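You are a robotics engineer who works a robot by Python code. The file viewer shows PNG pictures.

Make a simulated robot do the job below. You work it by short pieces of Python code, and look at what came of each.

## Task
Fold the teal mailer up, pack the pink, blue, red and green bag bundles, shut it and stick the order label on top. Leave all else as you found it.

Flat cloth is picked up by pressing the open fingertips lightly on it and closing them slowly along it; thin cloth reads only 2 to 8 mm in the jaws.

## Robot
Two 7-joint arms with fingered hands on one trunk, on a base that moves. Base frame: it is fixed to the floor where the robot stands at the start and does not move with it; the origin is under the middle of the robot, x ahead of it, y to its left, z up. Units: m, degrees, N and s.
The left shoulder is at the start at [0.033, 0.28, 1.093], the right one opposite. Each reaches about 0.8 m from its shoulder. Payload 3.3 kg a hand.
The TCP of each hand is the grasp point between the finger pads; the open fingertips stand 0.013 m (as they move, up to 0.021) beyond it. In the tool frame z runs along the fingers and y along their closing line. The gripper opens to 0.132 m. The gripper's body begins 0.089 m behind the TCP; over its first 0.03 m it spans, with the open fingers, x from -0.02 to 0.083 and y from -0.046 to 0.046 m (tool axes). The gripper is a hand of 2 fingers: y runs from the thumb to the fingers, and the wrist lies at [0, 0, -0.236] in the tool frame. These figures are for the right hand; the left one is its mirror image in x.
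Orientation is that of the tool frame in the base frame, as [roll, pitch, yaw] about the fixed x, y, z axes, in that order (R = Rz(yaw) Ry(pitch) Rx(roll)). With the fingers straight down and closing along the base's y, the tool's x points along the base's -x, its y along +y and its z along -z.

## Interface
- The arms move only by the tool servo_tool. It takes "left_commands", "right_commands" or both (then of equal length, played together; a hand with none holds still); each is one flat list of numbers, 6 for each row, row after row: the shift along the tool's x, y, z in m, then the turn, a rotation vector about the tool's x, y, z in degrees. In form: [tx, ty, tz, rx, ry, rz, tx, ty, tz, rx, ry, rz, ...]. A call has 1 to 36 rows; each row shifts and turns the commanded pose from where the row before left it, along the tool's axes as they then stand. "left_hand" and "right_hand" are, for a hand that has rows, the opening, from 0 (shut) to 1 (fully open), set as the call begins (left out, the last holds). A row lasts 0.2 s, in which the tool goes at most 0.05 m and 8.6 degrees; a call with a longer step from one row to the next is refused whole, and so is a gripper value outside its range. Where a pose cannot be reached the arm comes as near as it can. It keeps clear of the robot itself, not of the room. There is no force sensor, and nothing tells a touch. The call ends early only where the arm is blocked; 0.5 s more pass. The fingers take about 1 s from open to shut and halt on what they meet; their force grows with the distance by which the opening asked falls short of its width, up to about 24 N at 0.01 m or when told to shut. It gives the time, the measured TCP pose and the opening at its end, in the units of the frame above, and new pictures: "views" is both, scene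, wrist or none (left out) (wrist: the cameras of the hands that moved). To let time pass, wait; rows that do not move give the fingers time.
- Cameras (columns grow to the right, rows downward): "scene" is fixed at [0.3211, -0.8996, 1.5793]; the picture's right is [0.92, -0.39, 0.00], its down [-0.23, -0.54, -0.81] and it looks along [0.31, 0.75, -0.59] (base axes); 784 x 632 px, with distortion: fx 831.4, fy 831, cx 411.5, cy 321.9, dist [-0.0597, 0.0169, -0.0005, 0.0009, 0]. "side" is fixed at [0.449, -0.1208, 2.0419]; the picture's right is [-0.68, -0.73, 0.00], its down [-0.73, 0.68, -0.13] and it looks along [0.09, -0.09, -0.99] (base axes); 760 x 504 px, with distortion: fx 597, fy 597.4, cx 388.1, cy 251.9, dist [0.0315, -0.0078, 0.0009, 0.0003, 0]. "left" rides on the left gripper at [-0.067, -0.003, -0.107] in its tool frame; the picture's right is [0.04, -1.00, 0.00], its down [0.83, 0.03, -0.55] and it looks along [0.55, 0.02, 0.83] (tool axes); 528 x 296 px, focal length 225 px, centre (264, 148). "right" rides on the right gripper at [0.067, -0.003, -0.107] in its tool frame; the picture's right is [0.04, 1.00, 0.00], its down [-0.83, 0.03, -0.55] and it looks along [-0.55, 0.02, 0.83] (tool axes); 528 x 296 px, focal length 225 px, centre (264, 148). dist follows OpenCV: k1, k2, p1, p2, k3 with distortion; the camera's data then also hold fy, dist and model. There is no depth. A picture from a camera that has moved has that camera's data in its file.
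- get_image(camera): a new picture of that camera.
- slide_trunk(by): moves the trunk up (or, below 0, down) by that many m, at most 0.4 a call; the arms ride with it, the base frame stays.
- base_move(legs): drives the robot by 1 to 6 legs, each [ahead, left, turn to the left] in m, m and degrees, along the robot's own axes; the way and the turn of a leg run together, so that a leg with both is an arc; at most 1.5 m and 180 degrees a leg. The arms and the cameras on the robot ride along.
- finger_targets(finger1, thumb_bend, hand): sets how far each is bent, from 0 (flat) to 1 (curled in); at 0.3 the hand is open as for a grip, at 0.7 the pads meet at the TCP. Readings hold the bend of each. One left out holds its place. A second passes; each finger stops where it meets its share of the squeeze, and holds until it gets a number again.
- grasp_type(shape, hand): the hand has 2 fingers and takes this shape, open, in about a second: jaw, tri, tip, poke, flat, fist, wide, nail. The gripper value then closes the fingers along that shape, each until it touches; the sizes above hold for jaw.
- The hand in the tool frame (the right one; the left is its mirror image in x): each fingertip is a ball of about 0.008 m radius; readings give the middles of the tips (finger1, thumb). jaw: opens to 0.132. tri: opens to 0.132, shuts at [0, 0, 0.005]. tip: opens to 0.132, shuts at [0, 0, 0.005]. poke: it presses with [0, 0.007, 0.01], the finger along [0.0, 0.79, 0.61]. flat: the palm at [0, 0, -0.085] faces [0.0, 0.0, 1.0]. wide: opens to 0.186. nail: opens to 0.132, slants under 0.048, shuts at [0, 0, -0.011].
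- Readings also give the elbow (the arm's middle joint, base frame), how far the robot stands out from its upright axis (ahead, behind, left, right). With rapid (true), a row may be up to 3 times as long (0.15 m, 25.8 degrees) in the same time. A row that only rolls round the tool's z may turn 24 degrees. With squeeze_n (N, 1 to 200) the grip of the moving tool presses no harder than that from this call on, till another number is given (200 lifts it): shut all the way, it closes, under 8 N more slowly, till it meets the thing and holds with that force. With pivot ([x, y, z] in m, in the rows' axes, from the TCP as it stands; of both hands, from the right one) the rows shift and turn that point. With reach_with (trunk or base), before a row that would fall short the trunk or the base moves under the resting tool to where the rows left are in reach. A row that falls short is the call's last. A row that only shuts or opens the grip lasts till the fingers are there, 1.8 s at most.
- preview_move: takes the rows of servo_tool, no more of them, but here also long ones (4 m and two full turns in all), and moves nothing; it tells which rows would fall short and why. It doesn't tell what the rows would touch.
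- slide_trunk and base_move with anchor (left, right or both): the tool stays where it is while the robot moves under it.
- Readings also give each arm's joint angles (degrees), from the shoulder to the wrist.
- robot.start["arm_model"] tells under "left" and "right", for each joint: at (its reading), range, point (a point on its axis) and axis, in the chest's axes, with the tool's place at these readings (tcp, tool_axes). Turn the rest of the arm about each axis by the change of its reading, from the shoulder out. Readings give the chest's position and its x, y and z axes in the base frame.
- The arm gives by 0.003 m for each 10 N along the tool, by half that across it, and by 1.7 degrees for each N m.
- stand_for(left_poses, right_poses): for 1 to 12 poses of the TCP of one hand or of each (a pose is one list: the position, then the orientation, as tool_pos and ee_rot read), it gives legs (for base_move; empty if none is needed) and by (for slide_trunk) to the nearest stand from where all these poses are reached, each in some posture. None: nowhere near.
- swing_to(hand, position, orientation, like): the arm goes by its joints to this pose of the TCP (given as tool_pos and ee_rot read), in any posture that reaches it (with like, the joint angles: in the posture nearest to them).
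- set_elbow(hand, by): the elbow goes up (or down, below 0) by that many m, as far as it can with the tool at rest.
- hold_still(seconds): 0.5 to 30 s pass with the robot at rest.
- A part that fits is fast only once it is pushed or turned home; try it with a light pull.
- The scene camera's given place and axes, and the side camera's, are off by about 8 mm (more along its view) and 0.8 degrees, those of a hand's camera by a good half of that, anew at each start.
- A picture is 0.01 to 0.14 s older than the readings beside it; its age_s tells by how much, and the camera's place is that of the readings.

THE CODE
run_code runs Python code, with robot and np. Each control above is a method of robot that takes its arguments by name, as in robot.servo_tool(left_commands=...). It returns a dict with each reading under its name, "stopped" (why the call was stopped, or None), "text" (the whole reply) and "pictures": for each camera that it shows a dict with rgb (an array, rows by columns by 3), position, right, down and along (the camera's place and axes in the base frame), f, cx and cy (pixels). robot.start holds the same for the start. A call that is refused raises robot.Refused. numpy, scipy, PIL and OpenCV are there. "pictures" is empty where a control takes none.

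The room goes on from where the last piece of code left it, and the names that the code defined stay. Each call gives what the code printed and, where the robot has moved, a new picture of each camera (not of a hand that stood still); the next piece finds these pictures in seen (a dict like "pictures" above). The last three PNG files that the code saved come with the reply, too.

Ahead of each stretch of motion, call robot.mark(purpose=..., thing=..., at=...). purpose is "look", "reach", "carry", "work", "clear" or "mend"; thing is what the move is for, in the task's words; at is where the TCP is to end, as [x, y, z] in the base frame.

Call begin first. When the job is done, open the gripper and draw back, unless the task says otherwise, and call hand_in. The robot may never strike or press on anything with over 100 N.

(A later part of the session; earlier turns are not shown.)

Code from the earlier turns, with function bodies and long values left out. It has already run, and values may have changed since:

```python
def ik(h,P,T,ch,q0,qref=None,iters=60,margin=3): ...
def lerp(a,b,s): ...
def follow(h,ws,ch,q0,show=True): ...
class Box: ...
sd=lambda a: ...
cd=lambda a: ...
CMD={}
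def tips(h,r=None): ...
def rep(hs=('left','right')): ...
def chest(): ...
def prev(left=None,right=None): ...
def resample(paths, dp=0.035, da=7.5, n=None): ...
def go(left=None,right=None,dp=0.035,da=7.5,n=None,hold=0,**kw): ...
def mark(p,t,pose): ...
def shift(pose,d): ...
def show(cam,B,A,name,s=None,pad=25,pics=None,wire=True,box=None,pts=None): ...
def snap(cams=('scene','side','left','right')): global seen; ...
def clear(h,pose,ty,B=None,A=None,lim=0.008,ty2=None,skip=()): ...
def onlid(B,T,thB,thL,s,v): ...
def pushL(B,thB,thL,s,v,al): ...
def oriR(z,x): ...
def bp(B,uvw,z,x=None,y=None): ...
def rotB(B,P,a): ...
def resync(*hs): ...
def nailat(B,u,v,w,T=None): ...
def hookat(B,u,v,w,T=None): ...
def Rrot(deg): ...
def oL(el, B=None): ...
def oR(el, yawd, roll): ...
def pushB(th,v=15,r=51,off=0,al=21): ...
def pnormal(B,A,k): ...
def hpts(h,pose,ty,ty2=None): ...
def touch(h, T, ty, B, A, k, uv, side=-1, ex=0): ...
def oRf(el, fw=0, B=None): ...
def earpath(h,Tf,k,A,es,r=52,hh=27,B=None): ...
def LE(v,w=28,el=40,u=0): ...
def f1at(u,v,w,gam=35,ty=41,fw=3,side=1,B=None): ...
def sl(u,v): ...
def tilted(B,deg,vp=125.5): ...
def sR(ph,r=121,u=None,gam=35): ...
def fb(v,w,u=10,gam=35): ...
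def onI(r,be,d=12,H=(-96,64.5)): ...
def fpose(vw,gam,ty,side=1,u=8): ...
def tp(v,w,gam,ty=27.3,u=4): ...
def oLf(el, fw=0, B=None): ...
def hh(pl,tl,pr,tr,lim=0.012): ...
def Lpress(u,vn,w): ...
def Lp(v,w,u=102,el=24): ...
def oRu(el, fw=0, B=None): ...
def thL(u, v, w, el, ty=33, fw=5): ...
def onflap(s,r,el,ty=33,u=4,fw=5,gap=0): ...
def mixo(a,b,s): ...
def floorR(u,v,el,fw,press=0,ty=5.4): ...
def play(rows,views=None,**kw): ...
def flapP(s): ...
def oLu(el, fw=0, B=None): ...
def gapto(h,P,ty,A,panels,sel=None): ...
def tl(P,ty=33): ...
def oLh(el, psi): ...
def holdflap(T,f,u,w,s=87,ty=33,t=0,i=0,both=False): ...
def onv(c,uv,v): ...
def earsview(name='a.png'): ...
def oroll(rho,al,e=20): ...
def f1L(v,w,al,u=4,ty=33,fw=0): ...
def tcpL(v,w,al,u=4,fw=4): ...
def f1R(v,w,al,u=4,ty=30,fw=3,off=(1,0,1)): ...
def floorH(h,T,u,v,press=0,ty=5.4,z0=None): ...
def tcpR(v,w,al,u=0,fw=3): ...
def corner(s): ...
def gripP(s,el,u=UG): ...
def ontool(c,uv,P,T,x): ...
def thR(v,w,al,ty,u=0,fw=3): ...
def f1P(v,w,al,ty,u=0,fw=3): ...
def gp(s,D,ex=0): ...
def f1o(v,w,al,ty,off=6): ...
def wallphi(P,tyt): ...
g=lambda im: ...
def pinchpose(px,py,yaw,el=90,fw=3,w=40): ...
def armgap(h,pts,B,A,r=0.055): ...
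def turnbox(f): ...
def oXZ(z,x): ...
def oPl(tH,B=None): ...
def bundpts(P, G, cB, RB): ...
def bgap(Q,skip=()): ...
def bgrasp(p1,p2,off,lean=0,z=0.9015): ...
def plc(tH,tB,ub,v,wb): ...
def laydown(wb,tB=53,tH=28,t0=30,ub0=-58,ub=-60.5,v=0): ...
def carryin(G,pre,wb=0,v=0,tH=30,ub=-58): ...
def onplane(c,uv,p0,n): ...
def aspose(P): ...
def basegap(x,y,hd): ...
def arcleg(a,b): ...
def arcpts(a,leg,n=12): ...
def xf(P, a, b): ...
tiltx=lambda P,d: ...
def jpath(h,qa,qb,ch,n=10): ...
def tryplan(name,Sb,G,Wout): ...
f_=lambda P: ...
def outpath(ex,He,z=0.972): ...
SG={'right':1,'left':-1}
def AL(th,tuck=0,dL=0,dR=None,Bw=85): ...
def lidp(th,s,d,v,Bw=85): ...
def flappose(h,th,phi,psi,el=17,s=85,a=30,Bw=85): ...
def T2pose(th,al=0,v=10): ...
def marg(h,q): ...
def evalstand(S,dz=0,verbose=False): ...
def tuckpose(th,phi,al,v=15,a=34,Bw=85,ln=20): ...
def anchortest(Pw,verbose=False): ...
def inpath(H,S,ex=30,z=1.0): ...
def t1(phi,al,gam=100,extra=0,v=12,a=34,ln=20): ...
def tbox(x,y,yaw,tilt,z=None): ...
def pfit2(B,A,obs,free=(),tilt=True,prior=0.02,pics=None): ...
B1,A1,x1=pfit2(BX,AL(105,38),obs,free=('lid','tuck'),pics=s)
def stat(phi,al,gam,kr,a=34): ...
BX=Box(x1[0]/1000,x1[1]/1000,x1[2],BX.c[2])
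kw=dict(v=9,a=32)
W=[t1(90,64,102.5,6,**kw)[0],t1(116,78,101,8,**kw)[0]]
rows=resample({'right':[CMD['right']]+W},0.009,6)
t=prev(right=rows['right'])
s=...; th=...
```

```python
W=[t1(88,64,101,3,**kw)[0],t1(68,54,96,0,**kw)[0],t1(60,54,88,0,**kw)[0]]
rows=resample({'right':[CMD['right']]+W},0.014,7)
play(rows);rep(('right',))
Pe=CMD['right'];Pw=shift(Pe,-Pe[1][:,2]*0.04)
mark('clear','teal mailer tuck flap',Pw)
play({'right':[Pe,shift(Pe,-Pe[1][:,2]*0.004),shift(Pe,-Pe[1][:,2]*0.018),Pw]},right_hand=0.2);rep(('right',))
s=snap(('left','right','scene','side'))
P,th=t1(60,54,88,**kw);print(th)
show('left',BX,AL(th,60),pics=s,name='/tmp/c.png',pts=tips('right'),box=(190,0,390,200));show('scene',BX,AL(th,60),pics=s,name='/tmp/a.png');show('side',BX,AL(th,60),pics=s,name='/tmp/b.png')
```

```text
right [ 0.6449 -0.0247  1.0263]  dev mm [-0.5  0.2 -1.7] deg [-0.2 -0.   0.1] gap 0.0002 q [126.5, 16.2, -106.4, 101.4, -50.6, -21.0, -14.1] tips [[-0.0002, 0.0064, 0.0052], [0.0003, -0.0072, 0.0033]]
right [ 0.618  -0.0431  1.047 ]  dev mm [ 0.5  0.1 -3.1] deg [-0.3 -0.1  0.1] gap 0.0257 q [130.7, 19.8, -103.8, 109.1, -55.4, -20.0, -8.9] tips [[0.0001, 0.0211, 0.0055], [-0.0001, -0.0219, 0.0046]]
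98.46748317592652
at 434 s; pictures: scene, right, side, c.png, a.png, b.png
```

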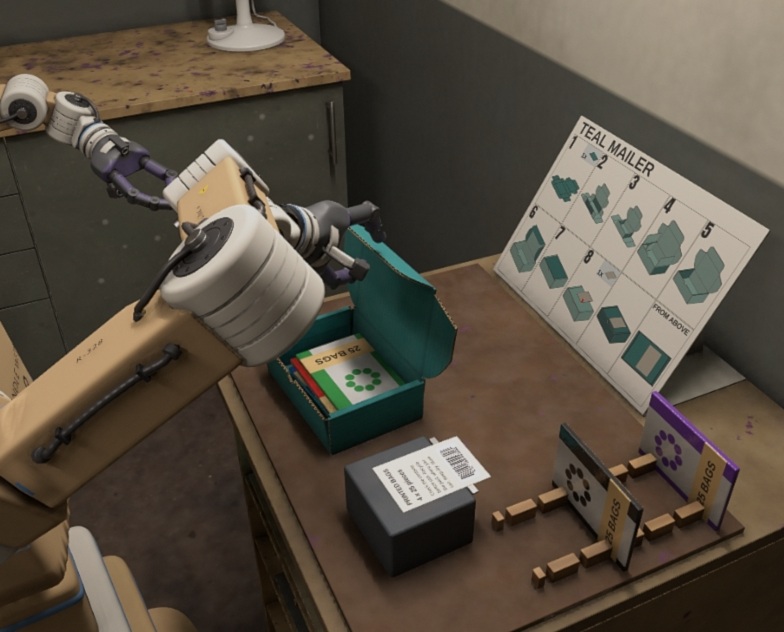

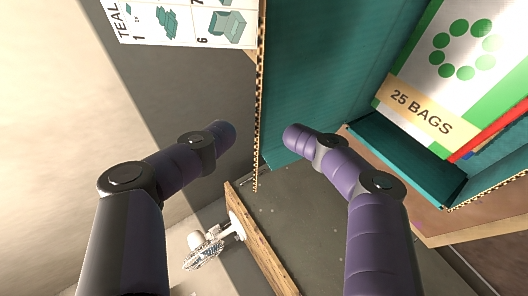

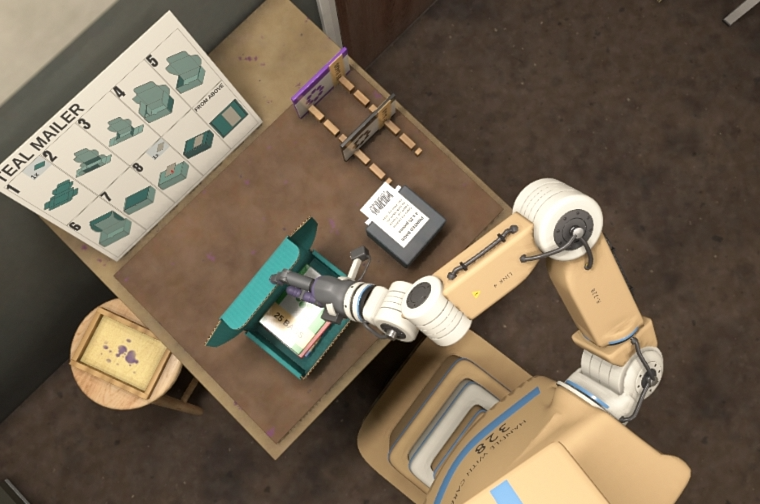

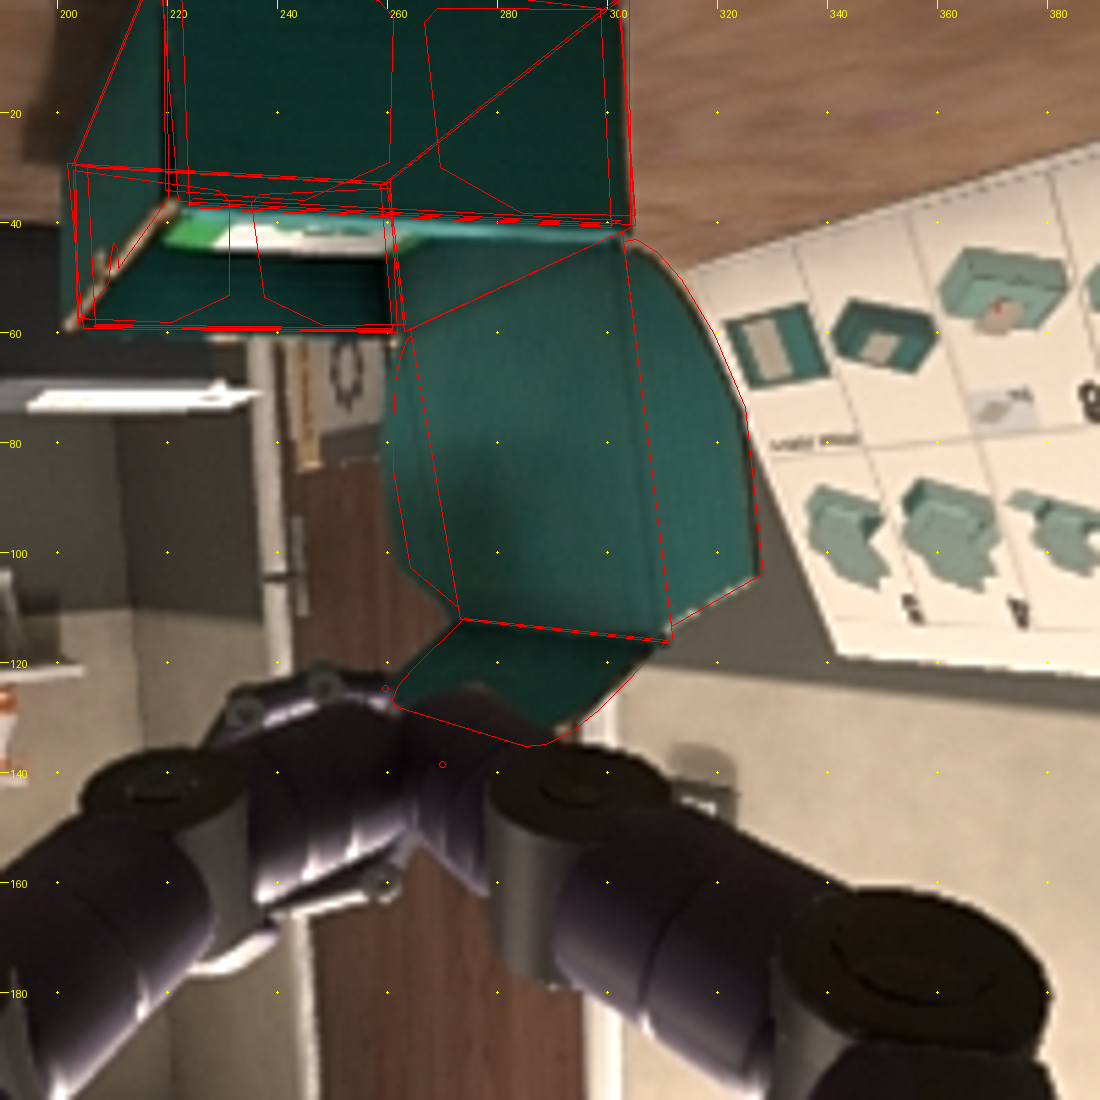

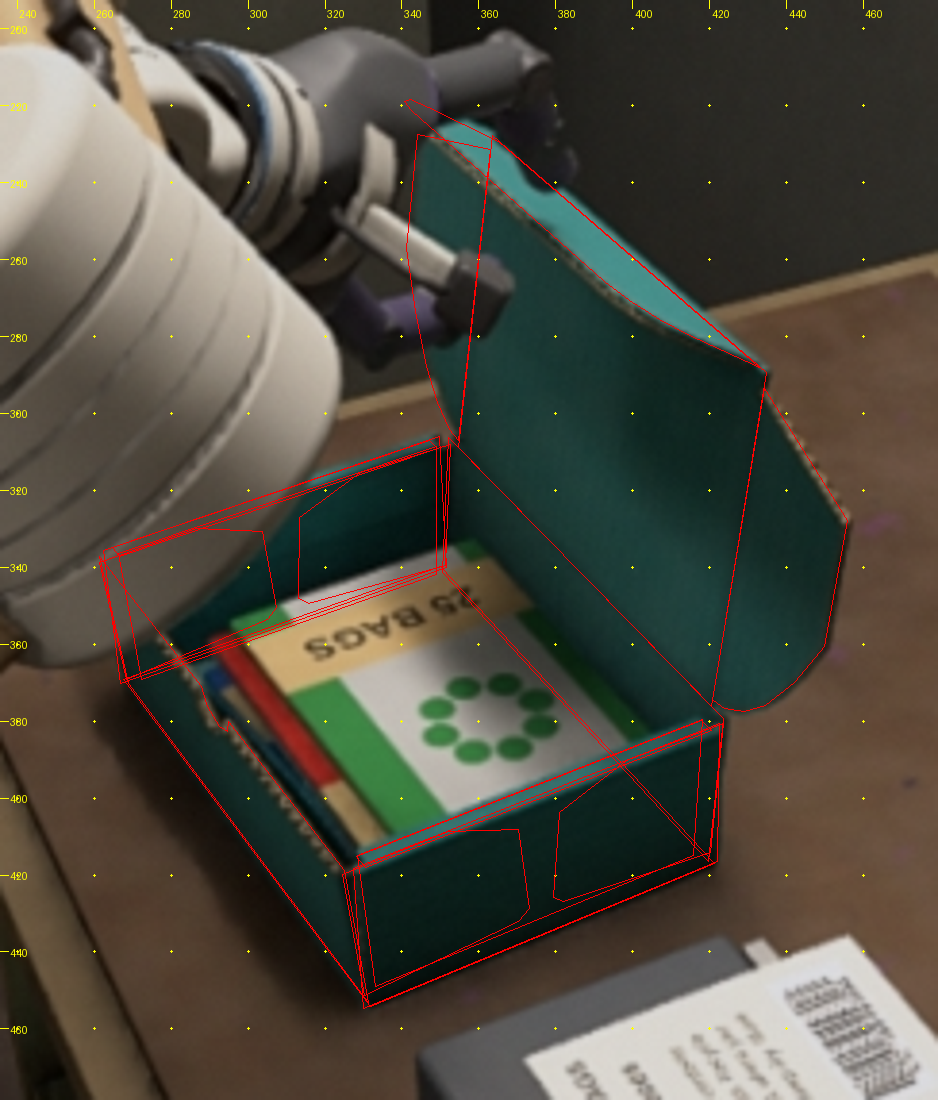

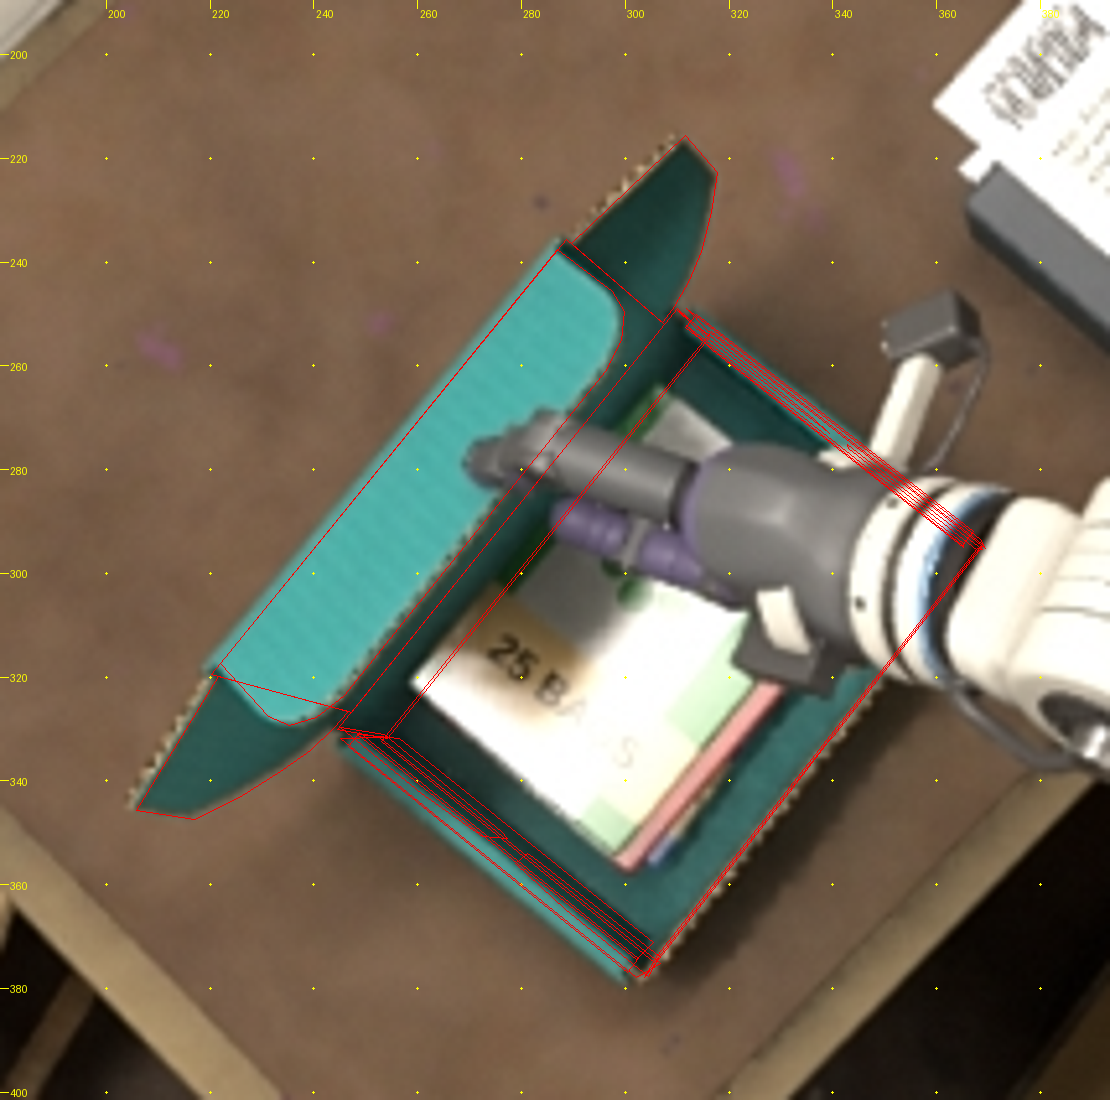

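```python
A0=AL(98.5,61)
def f1(h,th,phi,psi,el=15,ex=0,s=100,a=31,Bw=85): return shift(flappose(h,th,phi,psi,el,s,a,Bw),BX.d(0,-SG[h]*ex/1000,0))
GR=f1('right',98.5,0,15);GL=f1('left',98.5,0,15);C0=CMD['right']
WR=[(C0[0]+BX.d(0.024,0.03,0.004),mixo(C0[1],GR[1],0.15)),(BX.p(-18,135,215),mixo(C0[1],GR[1],0.6)),shift(GR,BX.d(0.014,0.055,0.01)),shift(GR,BX.d(0.002,0.04,0.002)),GR]
CL=CMD['left'];Lp=shift(GL,BX.d(0.012,-0.058,0.004))
WL=[lerp(CL,Lp,0.2),lerp(CL,Lp,0.65),Lp,shift(GL,BX.d(0.002,-0.04,0.001)),GL]
rowsG=resample({'right':[C0]+WR,'left':[CL]+WL},[0.03,0.04,0.035,0.02,0.016],7.5);print(len(rowsG['left']))
for a,b in zip(rowsG['right'],rowsG['left']): print(BX.loc(a[0]).round(0),clear('right',a,22,BX,A0,lim=0.011),BX.loc(b[0]).round(0),clear('left',b,22,BX,A0,lim=0.011))
prev(left=rowsG['left'],right=rowsG['right'])
seqF=[(98.5,0,15,15,0),(98,14,38,15,0.5),(96.5,36,58,15,2),(94,66,74,15,3.5),(90,100,86,15,5),(76,100,86,14,5),(60,100,86,12,5),(45,98,85,10,4.5),(35,92,84,9,3.5)]
for h in ('right','left'):
    ws=[f1(h,*a) for a in seqF];q=ik(h,*ws[0],chest(),[75,40,-70,70,-30,40,-20])[0]
    follow(h,ws,chest(),q)
for a in seqF: print(a,[clear(h,f1(h,*a[:4]),7,BX,AL(a[0],61,a[1]),lim=0.012,skip=('dL','dR')) for h in ('right','left')],hh(f1('left',*a),7,f1('right',*a),7,0.04))
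```

```text
14
[-21.  42. 242.] [] [  87. -326.  179.] []
[-12.  59. 242.] [] [  66. -308.  178.] []
[-13.  77. 236.] [] [  48. -293.  176.] []
[-15.  95. 229.] [] [  29. -277.  175.] []
[-16. 113. 223.] [] [  11. -261.  174.] []
[-18. 131. 217.] [] [  -7. -245.  172.] []
[-29. 144. 207.] [] [ -24. -231.  171.] []
[-43. 156. 197.] [] [ -40. -217.  170.] []
[-57. 168. 186.] [] [ -56. -203.  169.] []
[-71. 180. 176.] [] [ -72. -189.  167.] []
[-82. 173. 168.] [] [ -83. -174.  165.] []
[-87. 158. 165.] [] [ -87. -158.  164.] []
[-87. 143. 164.] [] [ -87. -143.  163.] []
[-88. 128. 163.] [] [ -88. -128.  163.] []
every row is in reach
left fingertips at the last pose, as now bent (base frame): [[0.644, 0.111, 0.973], [0.654, 0.115, 0.973]]
right fingertips at the last pose, as now bent (base frame): [[0.666, -0.13, 0.971], [0.709, -0.135, 0.971]]
    0 [ 0.686 -0.137  0.973] [ 86.  40. -76.  60. -39.  47. -33.] err 0.0000 elbow [ 0.43 -0.47  1.06]
    1 [ 0.676 -0.136  0.974] [ 69.  52. -59.  98. -29.   4. -15.] err 0.0000 elbow [ 0.38 -0.53  1.02]
    2 [ 0.661 -0.131  0.976] [ 64.  50. -58. 118. -26. -35.  -5.] err 0.0000 elbow [ 0.38 -0.52  1.  ]
    3 [ 0.643 -0.119  0.976] [ 65.  38. -60. 125. -32. -68.   5.] err 0.0000 elbow [ 0.41 -0.47  0.98]
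    4 [ 0.631 -0.1    0.974] [ 63.  24. -59. 122. -37. -91.   8.] err 0.0000 elbow [ 0.42 -0.4   0.96]
    5 [ 0.608 -0.104  0.964] [ 64.  25. -65. 127. -36. -95.  13.] err 0.0000 elbow [ 0.42 -0.41  0.96]
    6 [ 0.586 -0.107  0.945] [  68.   26.  -76.  130.  -40. -100.   26.] err 0.0000 elbow [ 0.43 -0.41  0.98]
    7 [ 0.57  -0.111  0.923] [  72.   26.  -87.  131.  -46. -104.   41.] err 0.0000 elbow [ 0.43 -0.4   0.99]
    8 [ 0.563 -0.117  0.906] [  74.   25.  -94.  131.  -51. -106.   52.] err 0.0000 elbow [ 0.44 -0.4   1.  ]
    0 [0.646 0.115 0.973] [ 85.  34. -74.  63. -37.  39. -30.] err 0.0000 elbow [0.3  0.39 1.05]
    1 [0.636 0.111 0.974] [ 71.  43. -61.  99. -29.  -4. -14.] err 0.0000 elbow [0.26 0.42 1.01]
    2 [0.623 0.102 0.976] [ 67.  39. -62. 116. -27. -43.  -5.] err 0.0000 elbow [0.26 0.41 0.99]
    3 [0.611 0.084 0.976] [ 67.  27. -66. 120. -25. -74.  -1.] err 0.0000 elbow [0.3  0.36 0.98]
    4 [0.605 0.063 0.974] [ 72.  16. -74. 114. -20. -94.   3.] err 0.0000 elbow [0.33 0.3  0.99]
    5 [0.582 0.059 0.964] [ 73.  16. -79. 119. -21. -98.   9.] err 0.0000 elbow [0.33 0.3  0.99]
    6 [0.56  0.056 0.945] [  76.   15.  -88.  121.  -25. -103.   21.] err 0.0000 elbow [0.34 0.3  1.  ]
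    7 [0.543 0.055 0.923] [  78.   15.  -96.  123.  -31. -106.   34.] err 0.0000 elbow [0.34 0.3  1.  ]
    8 [0.536 0.058 0.906] [  79.   14. -101.  123.  -36. -107.   43.] err 0.0000 elbow [0.34 0.3  1.01]
(98.5, 0, 15, 15, 0) [[], []] 
(98, 14, 38, 15, 0.5) [[], []] 
(96.5, 36, 58, 15, 2) [[], []] 
(94, 66, 74, 15, 3.5) [[], []] 
(90, 100, 86, 15, 5) [[], []] 
(76, 100, 86, 14, 5) [[], []] 
(60, 100, 86, 12, 5) [[], []] 
(45, 98, 85, 10, 4.5) [['tuck/fprox 8'], ['tuck/fprox 8']] 
(35, 92, 84, 9, 3.5) [['tuck/fprox -1'], ['tuck/fprox -1']]
at 434 s; pictures: scene, side
```

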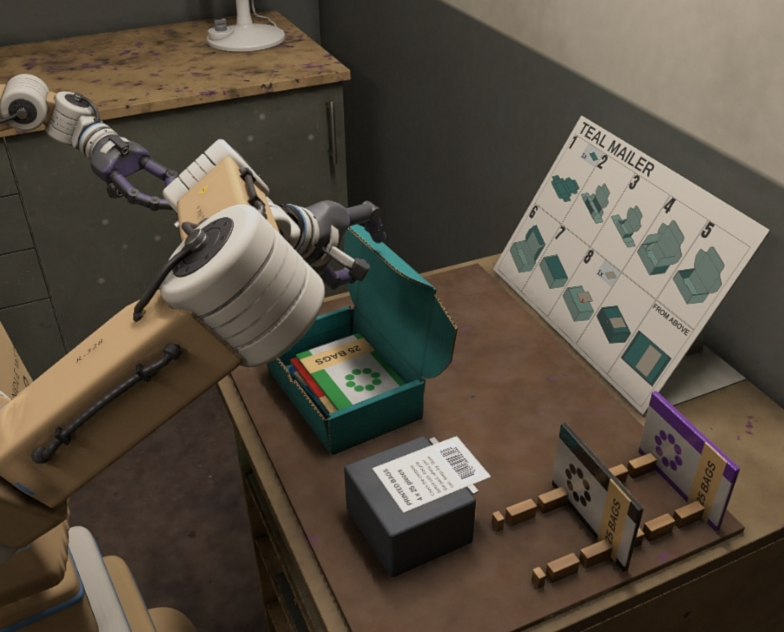

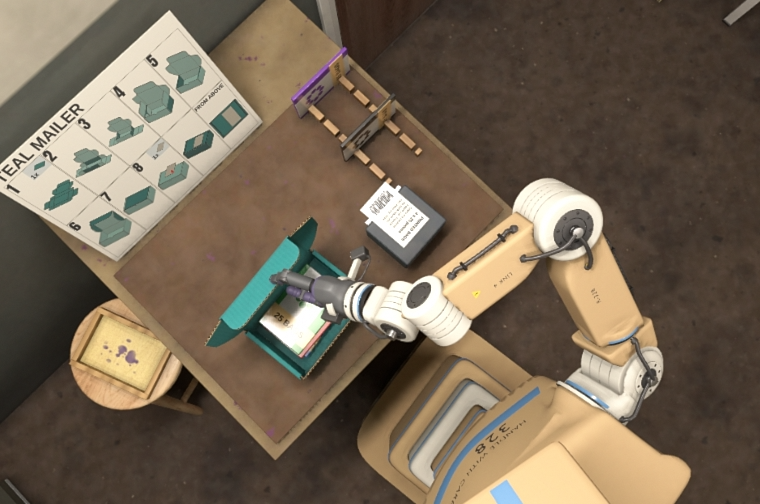

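```python
mark('reach','teal mailer dust flaps',GR)
play(rowsG,left_hand=0.15);rep()
s=snap(('left','right','scene','side'))
show('left',BX,A0,pics=s,name='/tmp/c.png',pts=tips('left'));show('right',BX,A0,pics=s,name='/tmp/a.png',pts=tips('right'))
for h in ('left','right'): print([BX.loc(t).round(1) for t in tips(h)])
```

```text
left [0.646  0.1154 0.9734]  dev mm [0.3 0.2 0.2] deg [-0.   0.  -0.1] gap 0.0267 q [91.1, 36.5, -93.0, 67.1, -15.6, 42.7, -14.7] tips [[0.0003, 0.0216, 0.0051], [-0.0007, -0.0222, 0.0046]]
right [ 0.6871 -0.1371  0.9726]  dev mm [ 1.1 -0.1 -0.6] deg [-0.1  0.  -0.2] gap 0.0257 q [91.5, 41.9, -93.4, 65.1, -17.7, 49.1, -17.5] tips [[0.0001, 0.0211, 0.0055], [-0.0001, -0.0219, 0.0046]]
[array([ -69. , -117.5,  162.3]), array([-111.1, -129.5,  161.4])]
[array([-70.3, 117.3, 161. ]), array([-111.6,  129.4,  161.4])]
at 438 s; pictures: scene, right, left, side, c.png, a.png
```

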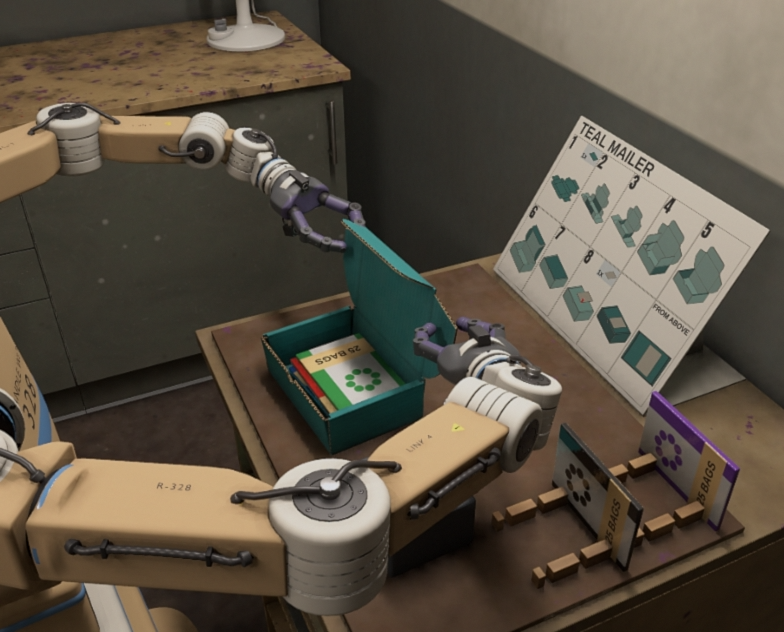

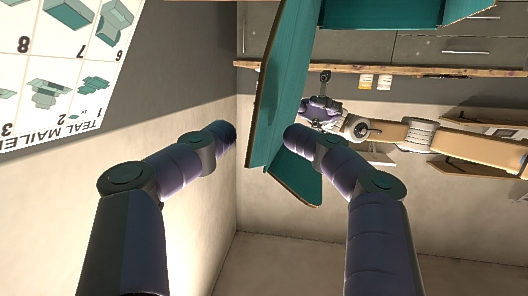

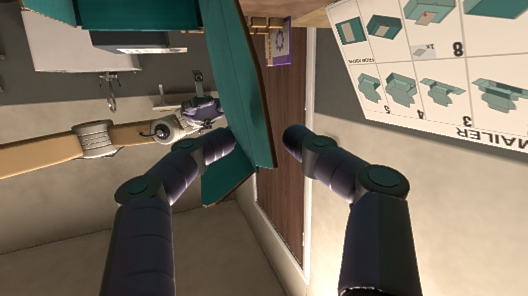

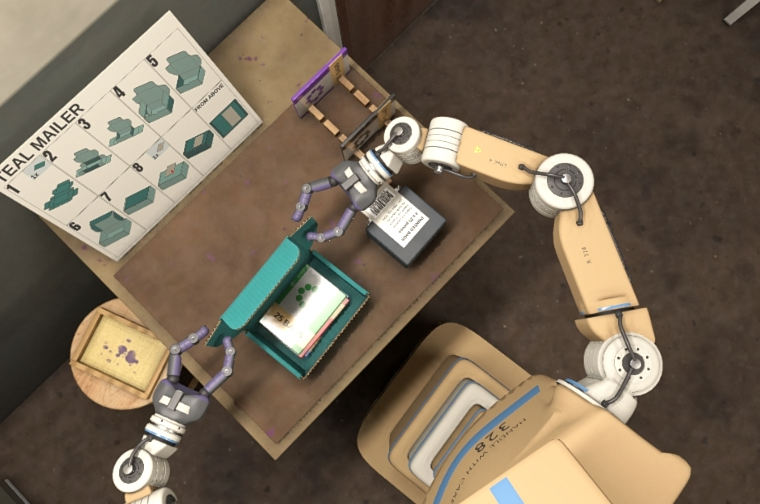

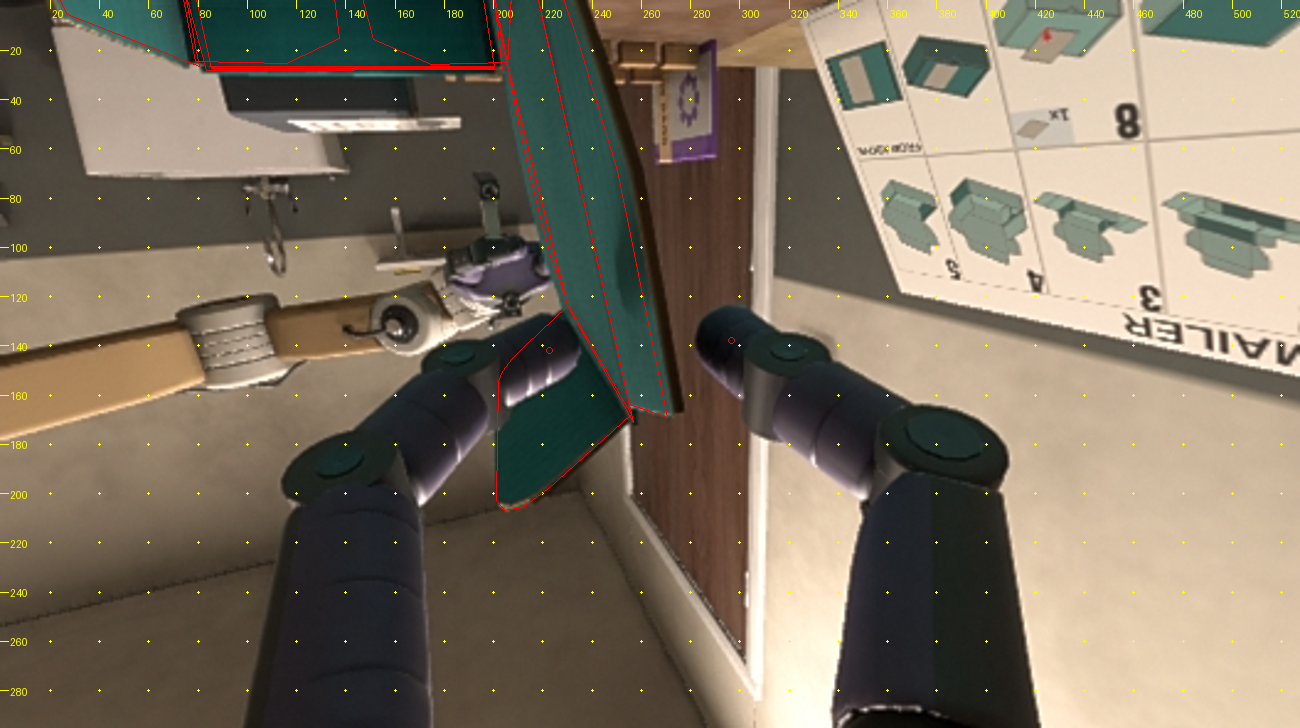

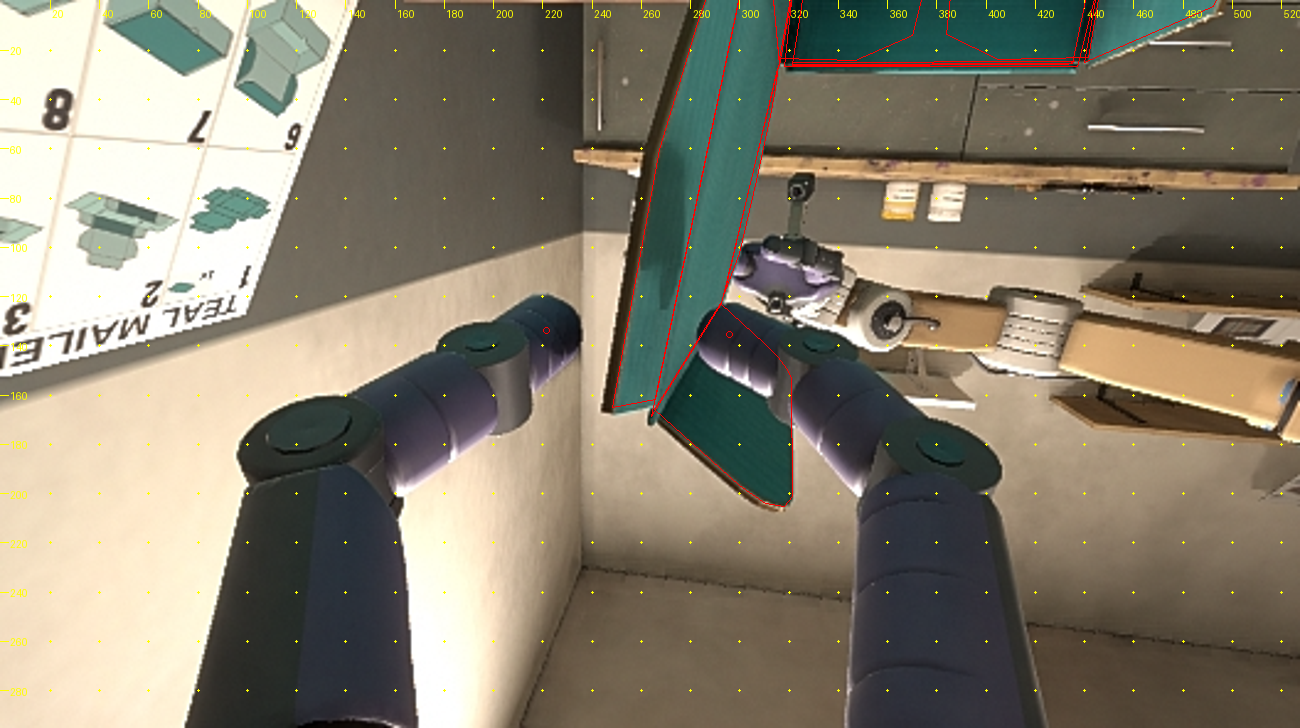

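```python
mark('work','teal mailer dust flaps',f1('right',*seqF[4]))
play({'right':[GR],'left':[GL]},left_hand=0,right_hand=0);rep()
def f1rows(seq,dp=0.009,da=6.5): return resample({h:[CMD[h]]+[f1(h,*a) for a in seq] for h in ('left','right')},dp,da)
rows=f1rows(seqF[1:4]);t=prev(left=rows['left'],right=rows['right'])
if 'every row' in t['text']:
    play(rows);rep()
    s=snap(('left','right','scene','side'));A=AL(94,61,66)
    show('side',BX,A,pics=s,name='/tmp/b.png',pts=np.vstack([tips('left'),tips('right')]));show('scene',BX,A,pics=s,name='/tmp/a.png')
```

```text
left [0.6452 0.1147 0.9731]  dev mm [-0.5 -0.5 -0.1] deg [-0.   0.  -0.1] gap 0.0001 q [91.0, 36.5, -93.0, 67.2, -15.6, 42.6, -14.7] tips [[-0.0006, 0.0068, 0.005], [0.0, -0.0084, 0.0039]]
right [ 0.6855 -0.1362  0.9723]  dev mm [-0.5  0.8 -0.9] deg [-0.2  0.1  0. ] gap 0.0 q [91.4, 41.8, -93.3, 65.1, -17.7, 49.1, -17.5] tips [[0.0006, 0.0082, 0.0039], [0.0003, -0.004, 0.0037]]
every row is in reach
left fingertips at the last pose, as now bent (base frame): [[0.614, 0.078, 0.975], [0.615, 0.093, 0.976]]
right fingertips at the last pose, as now bent (base frame): [[0.644, -0.11, 0.974], [0.65, -0.122, 0.974]]
left [0.611  0.0871 0.9765]  dev mm [-0.   2.7  0.5] deg [-0.1 -0.3  0.3] gap 0.0009 q [82.5, 29.4, -79.9, 119.8, -38.1, -72.1, 26.4] tips [[-0.0001, 0.0059, 0.0041], [-0.0004, -0.0088, 0.0055]]
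right [ 0.6425 -0.1201  0.9746]  dev mm [-0.9 -1.5 -1.4] deg [ 0.2 -0.1 -0.5] gap 0.0 q [86.4, 41.3, -87.1, 125.4, -26.6, -67.3, 21.3] tips [[0.0006, 0.0082, 0.0039], [0.0003, -0.004, 0.0037]]
at 442 s; pictures: scene, right, left, side, b.png, a.png
```

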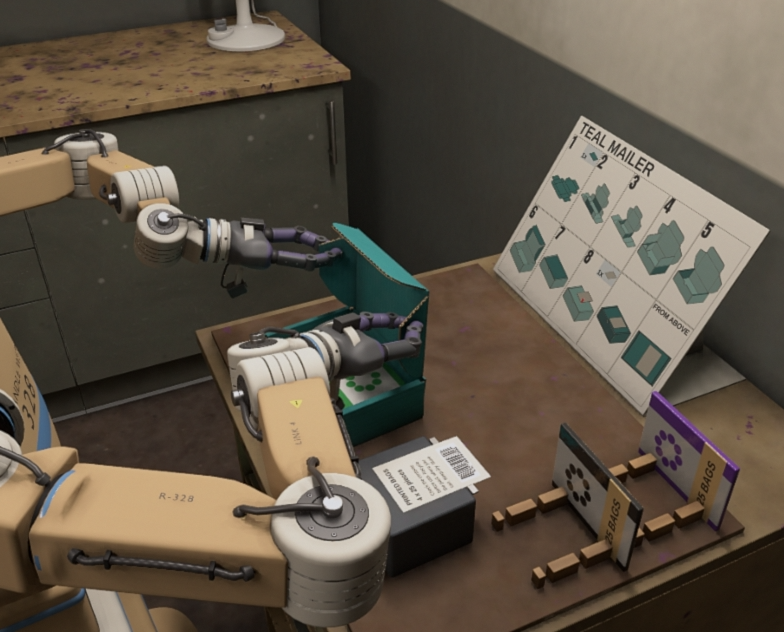

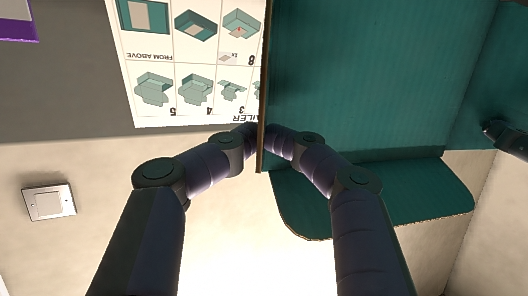

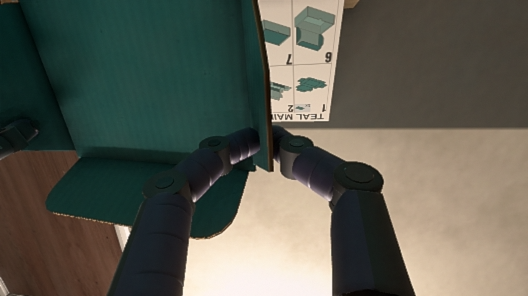

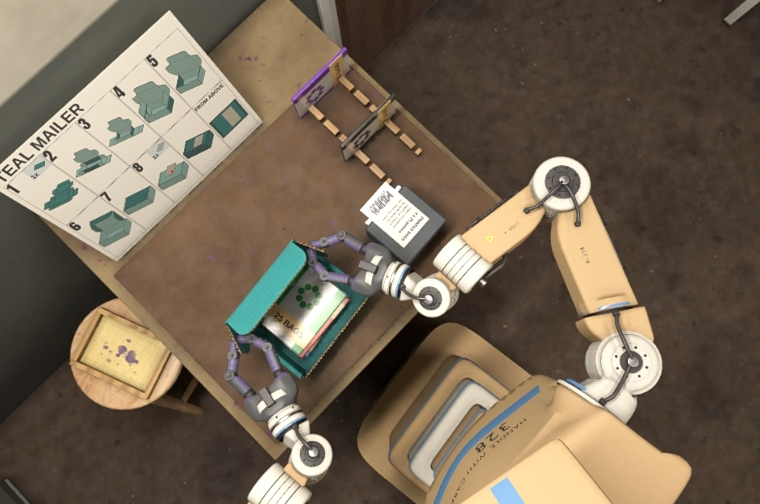

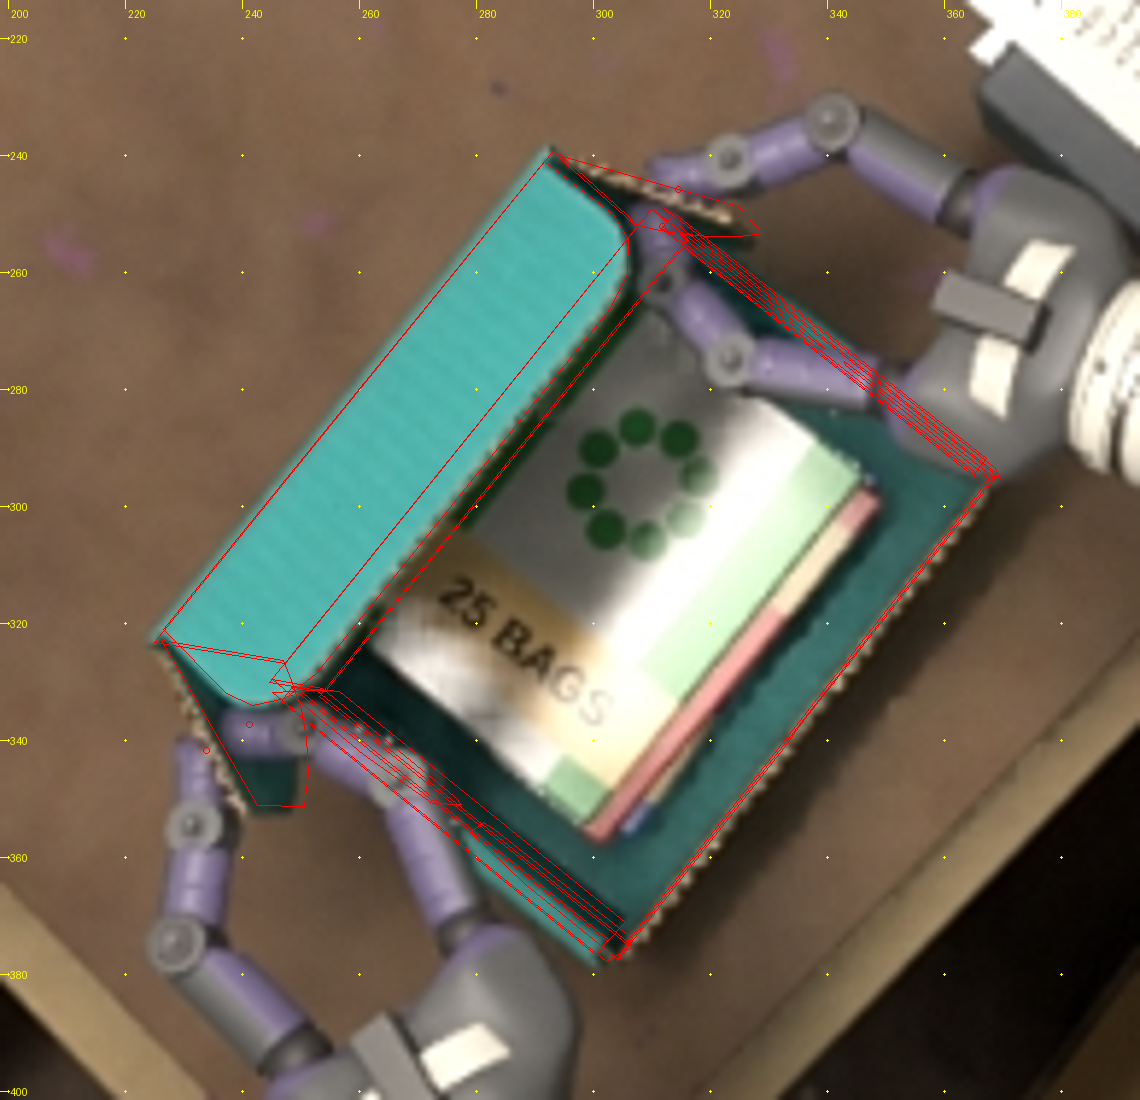

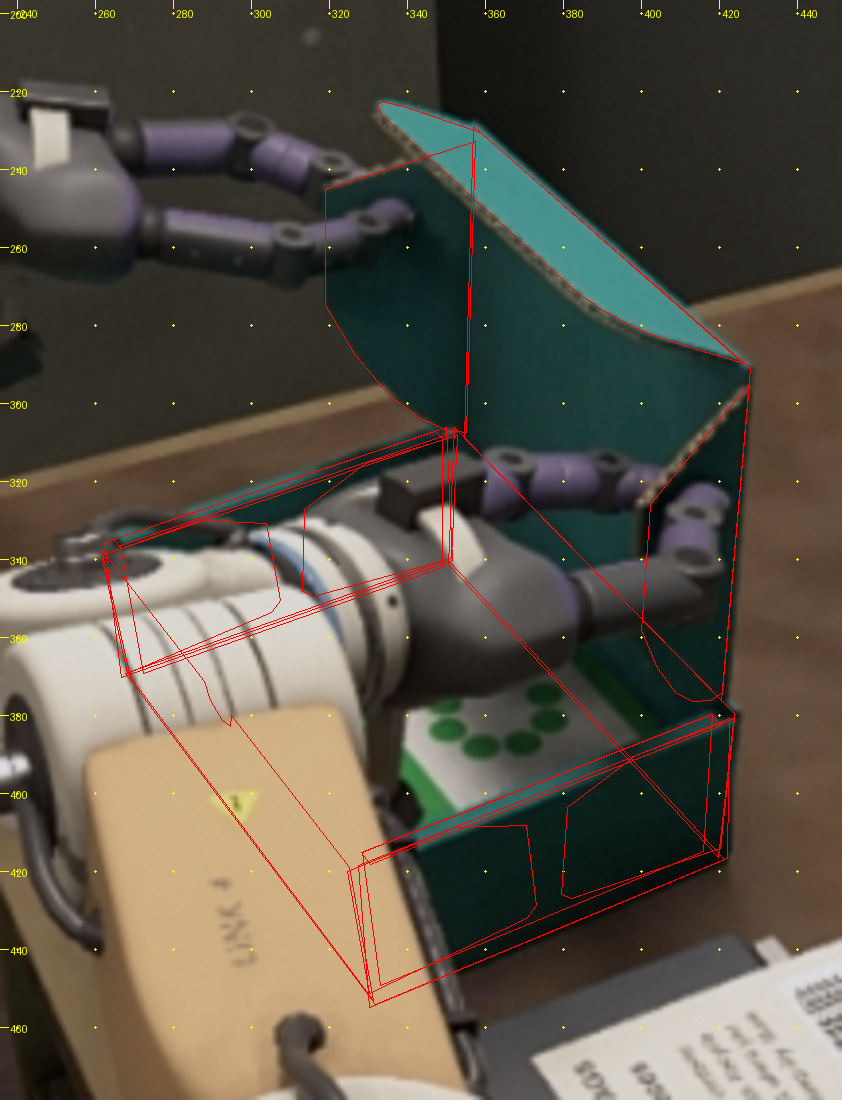

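```python
COR={'right':0.0025,'left':0.0012}
def f1c(h,*a,**k): return shift(f1(h,*a,**k),BX.d(0,COR[h],0))
def f1rows(seq,dp=0.009,da=6.5,**k): return resample({h:[CMD[h]]+[f1c(h,*a,**k) for a in seq] for h in ('left','right')},dp,da)
rows=f1rows([(90,88,82,15,4.5),(84,100,86,14.5,5),(74,100,86,14,5)]);t=prev(left=rows['left'],right=rows['right'])
if 'every row' in t['text']:
    play(rows);rep()
    s=snap(('left','right','scene','side'));A=AL(74,61,100)
    show('side',BX,A,pics=s,name='/tmp/b.png',pts=np.vstack([tips('left'),tips('right')]));show('right',BX,A,pics=s,name='/tmp/a.png');show('left',BX,A,pics=s,name='/tmp/c.png')
```

```text
every row is in reach
left fingertips at the last pose, as now bent (base frame): [[0.583, 0.053, 0.962], [0.583, 0.068, 0.961]]
right fingertips at the last pose, as now bent (base frame): [[0.608, -0.098, 0.96], [0.611, -0.111, 0.96]]
left [0.5786 0.0603 0.9636]  dev mm [-0.5  2.8  1.7] deg [ 0.  -0.3  0.5] gap 0.0009 q [59.2, 8.3, -57.1, 117.3, -62.3, -102.3, 26.6] tips [[0.0, 0.0076, 0.0051], [0.0, -0.0083, 0.0046]]
right [ 0.6051 -0.1094  0.9636]  dev mm [-0.2 -2.8  1.7] deg [ 0.3 -0.5 -0.4] gap 0.0 q [51.2, 14.8, -44.9, 126.0, -70.6, -99.0, 25.2] tips [[0.0, 0.0078, 0.005], [0.0, -0.0043, 0.0038]]
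at 444 s; pictures: scene, right, left, side, b.png, a.png, c.png
```

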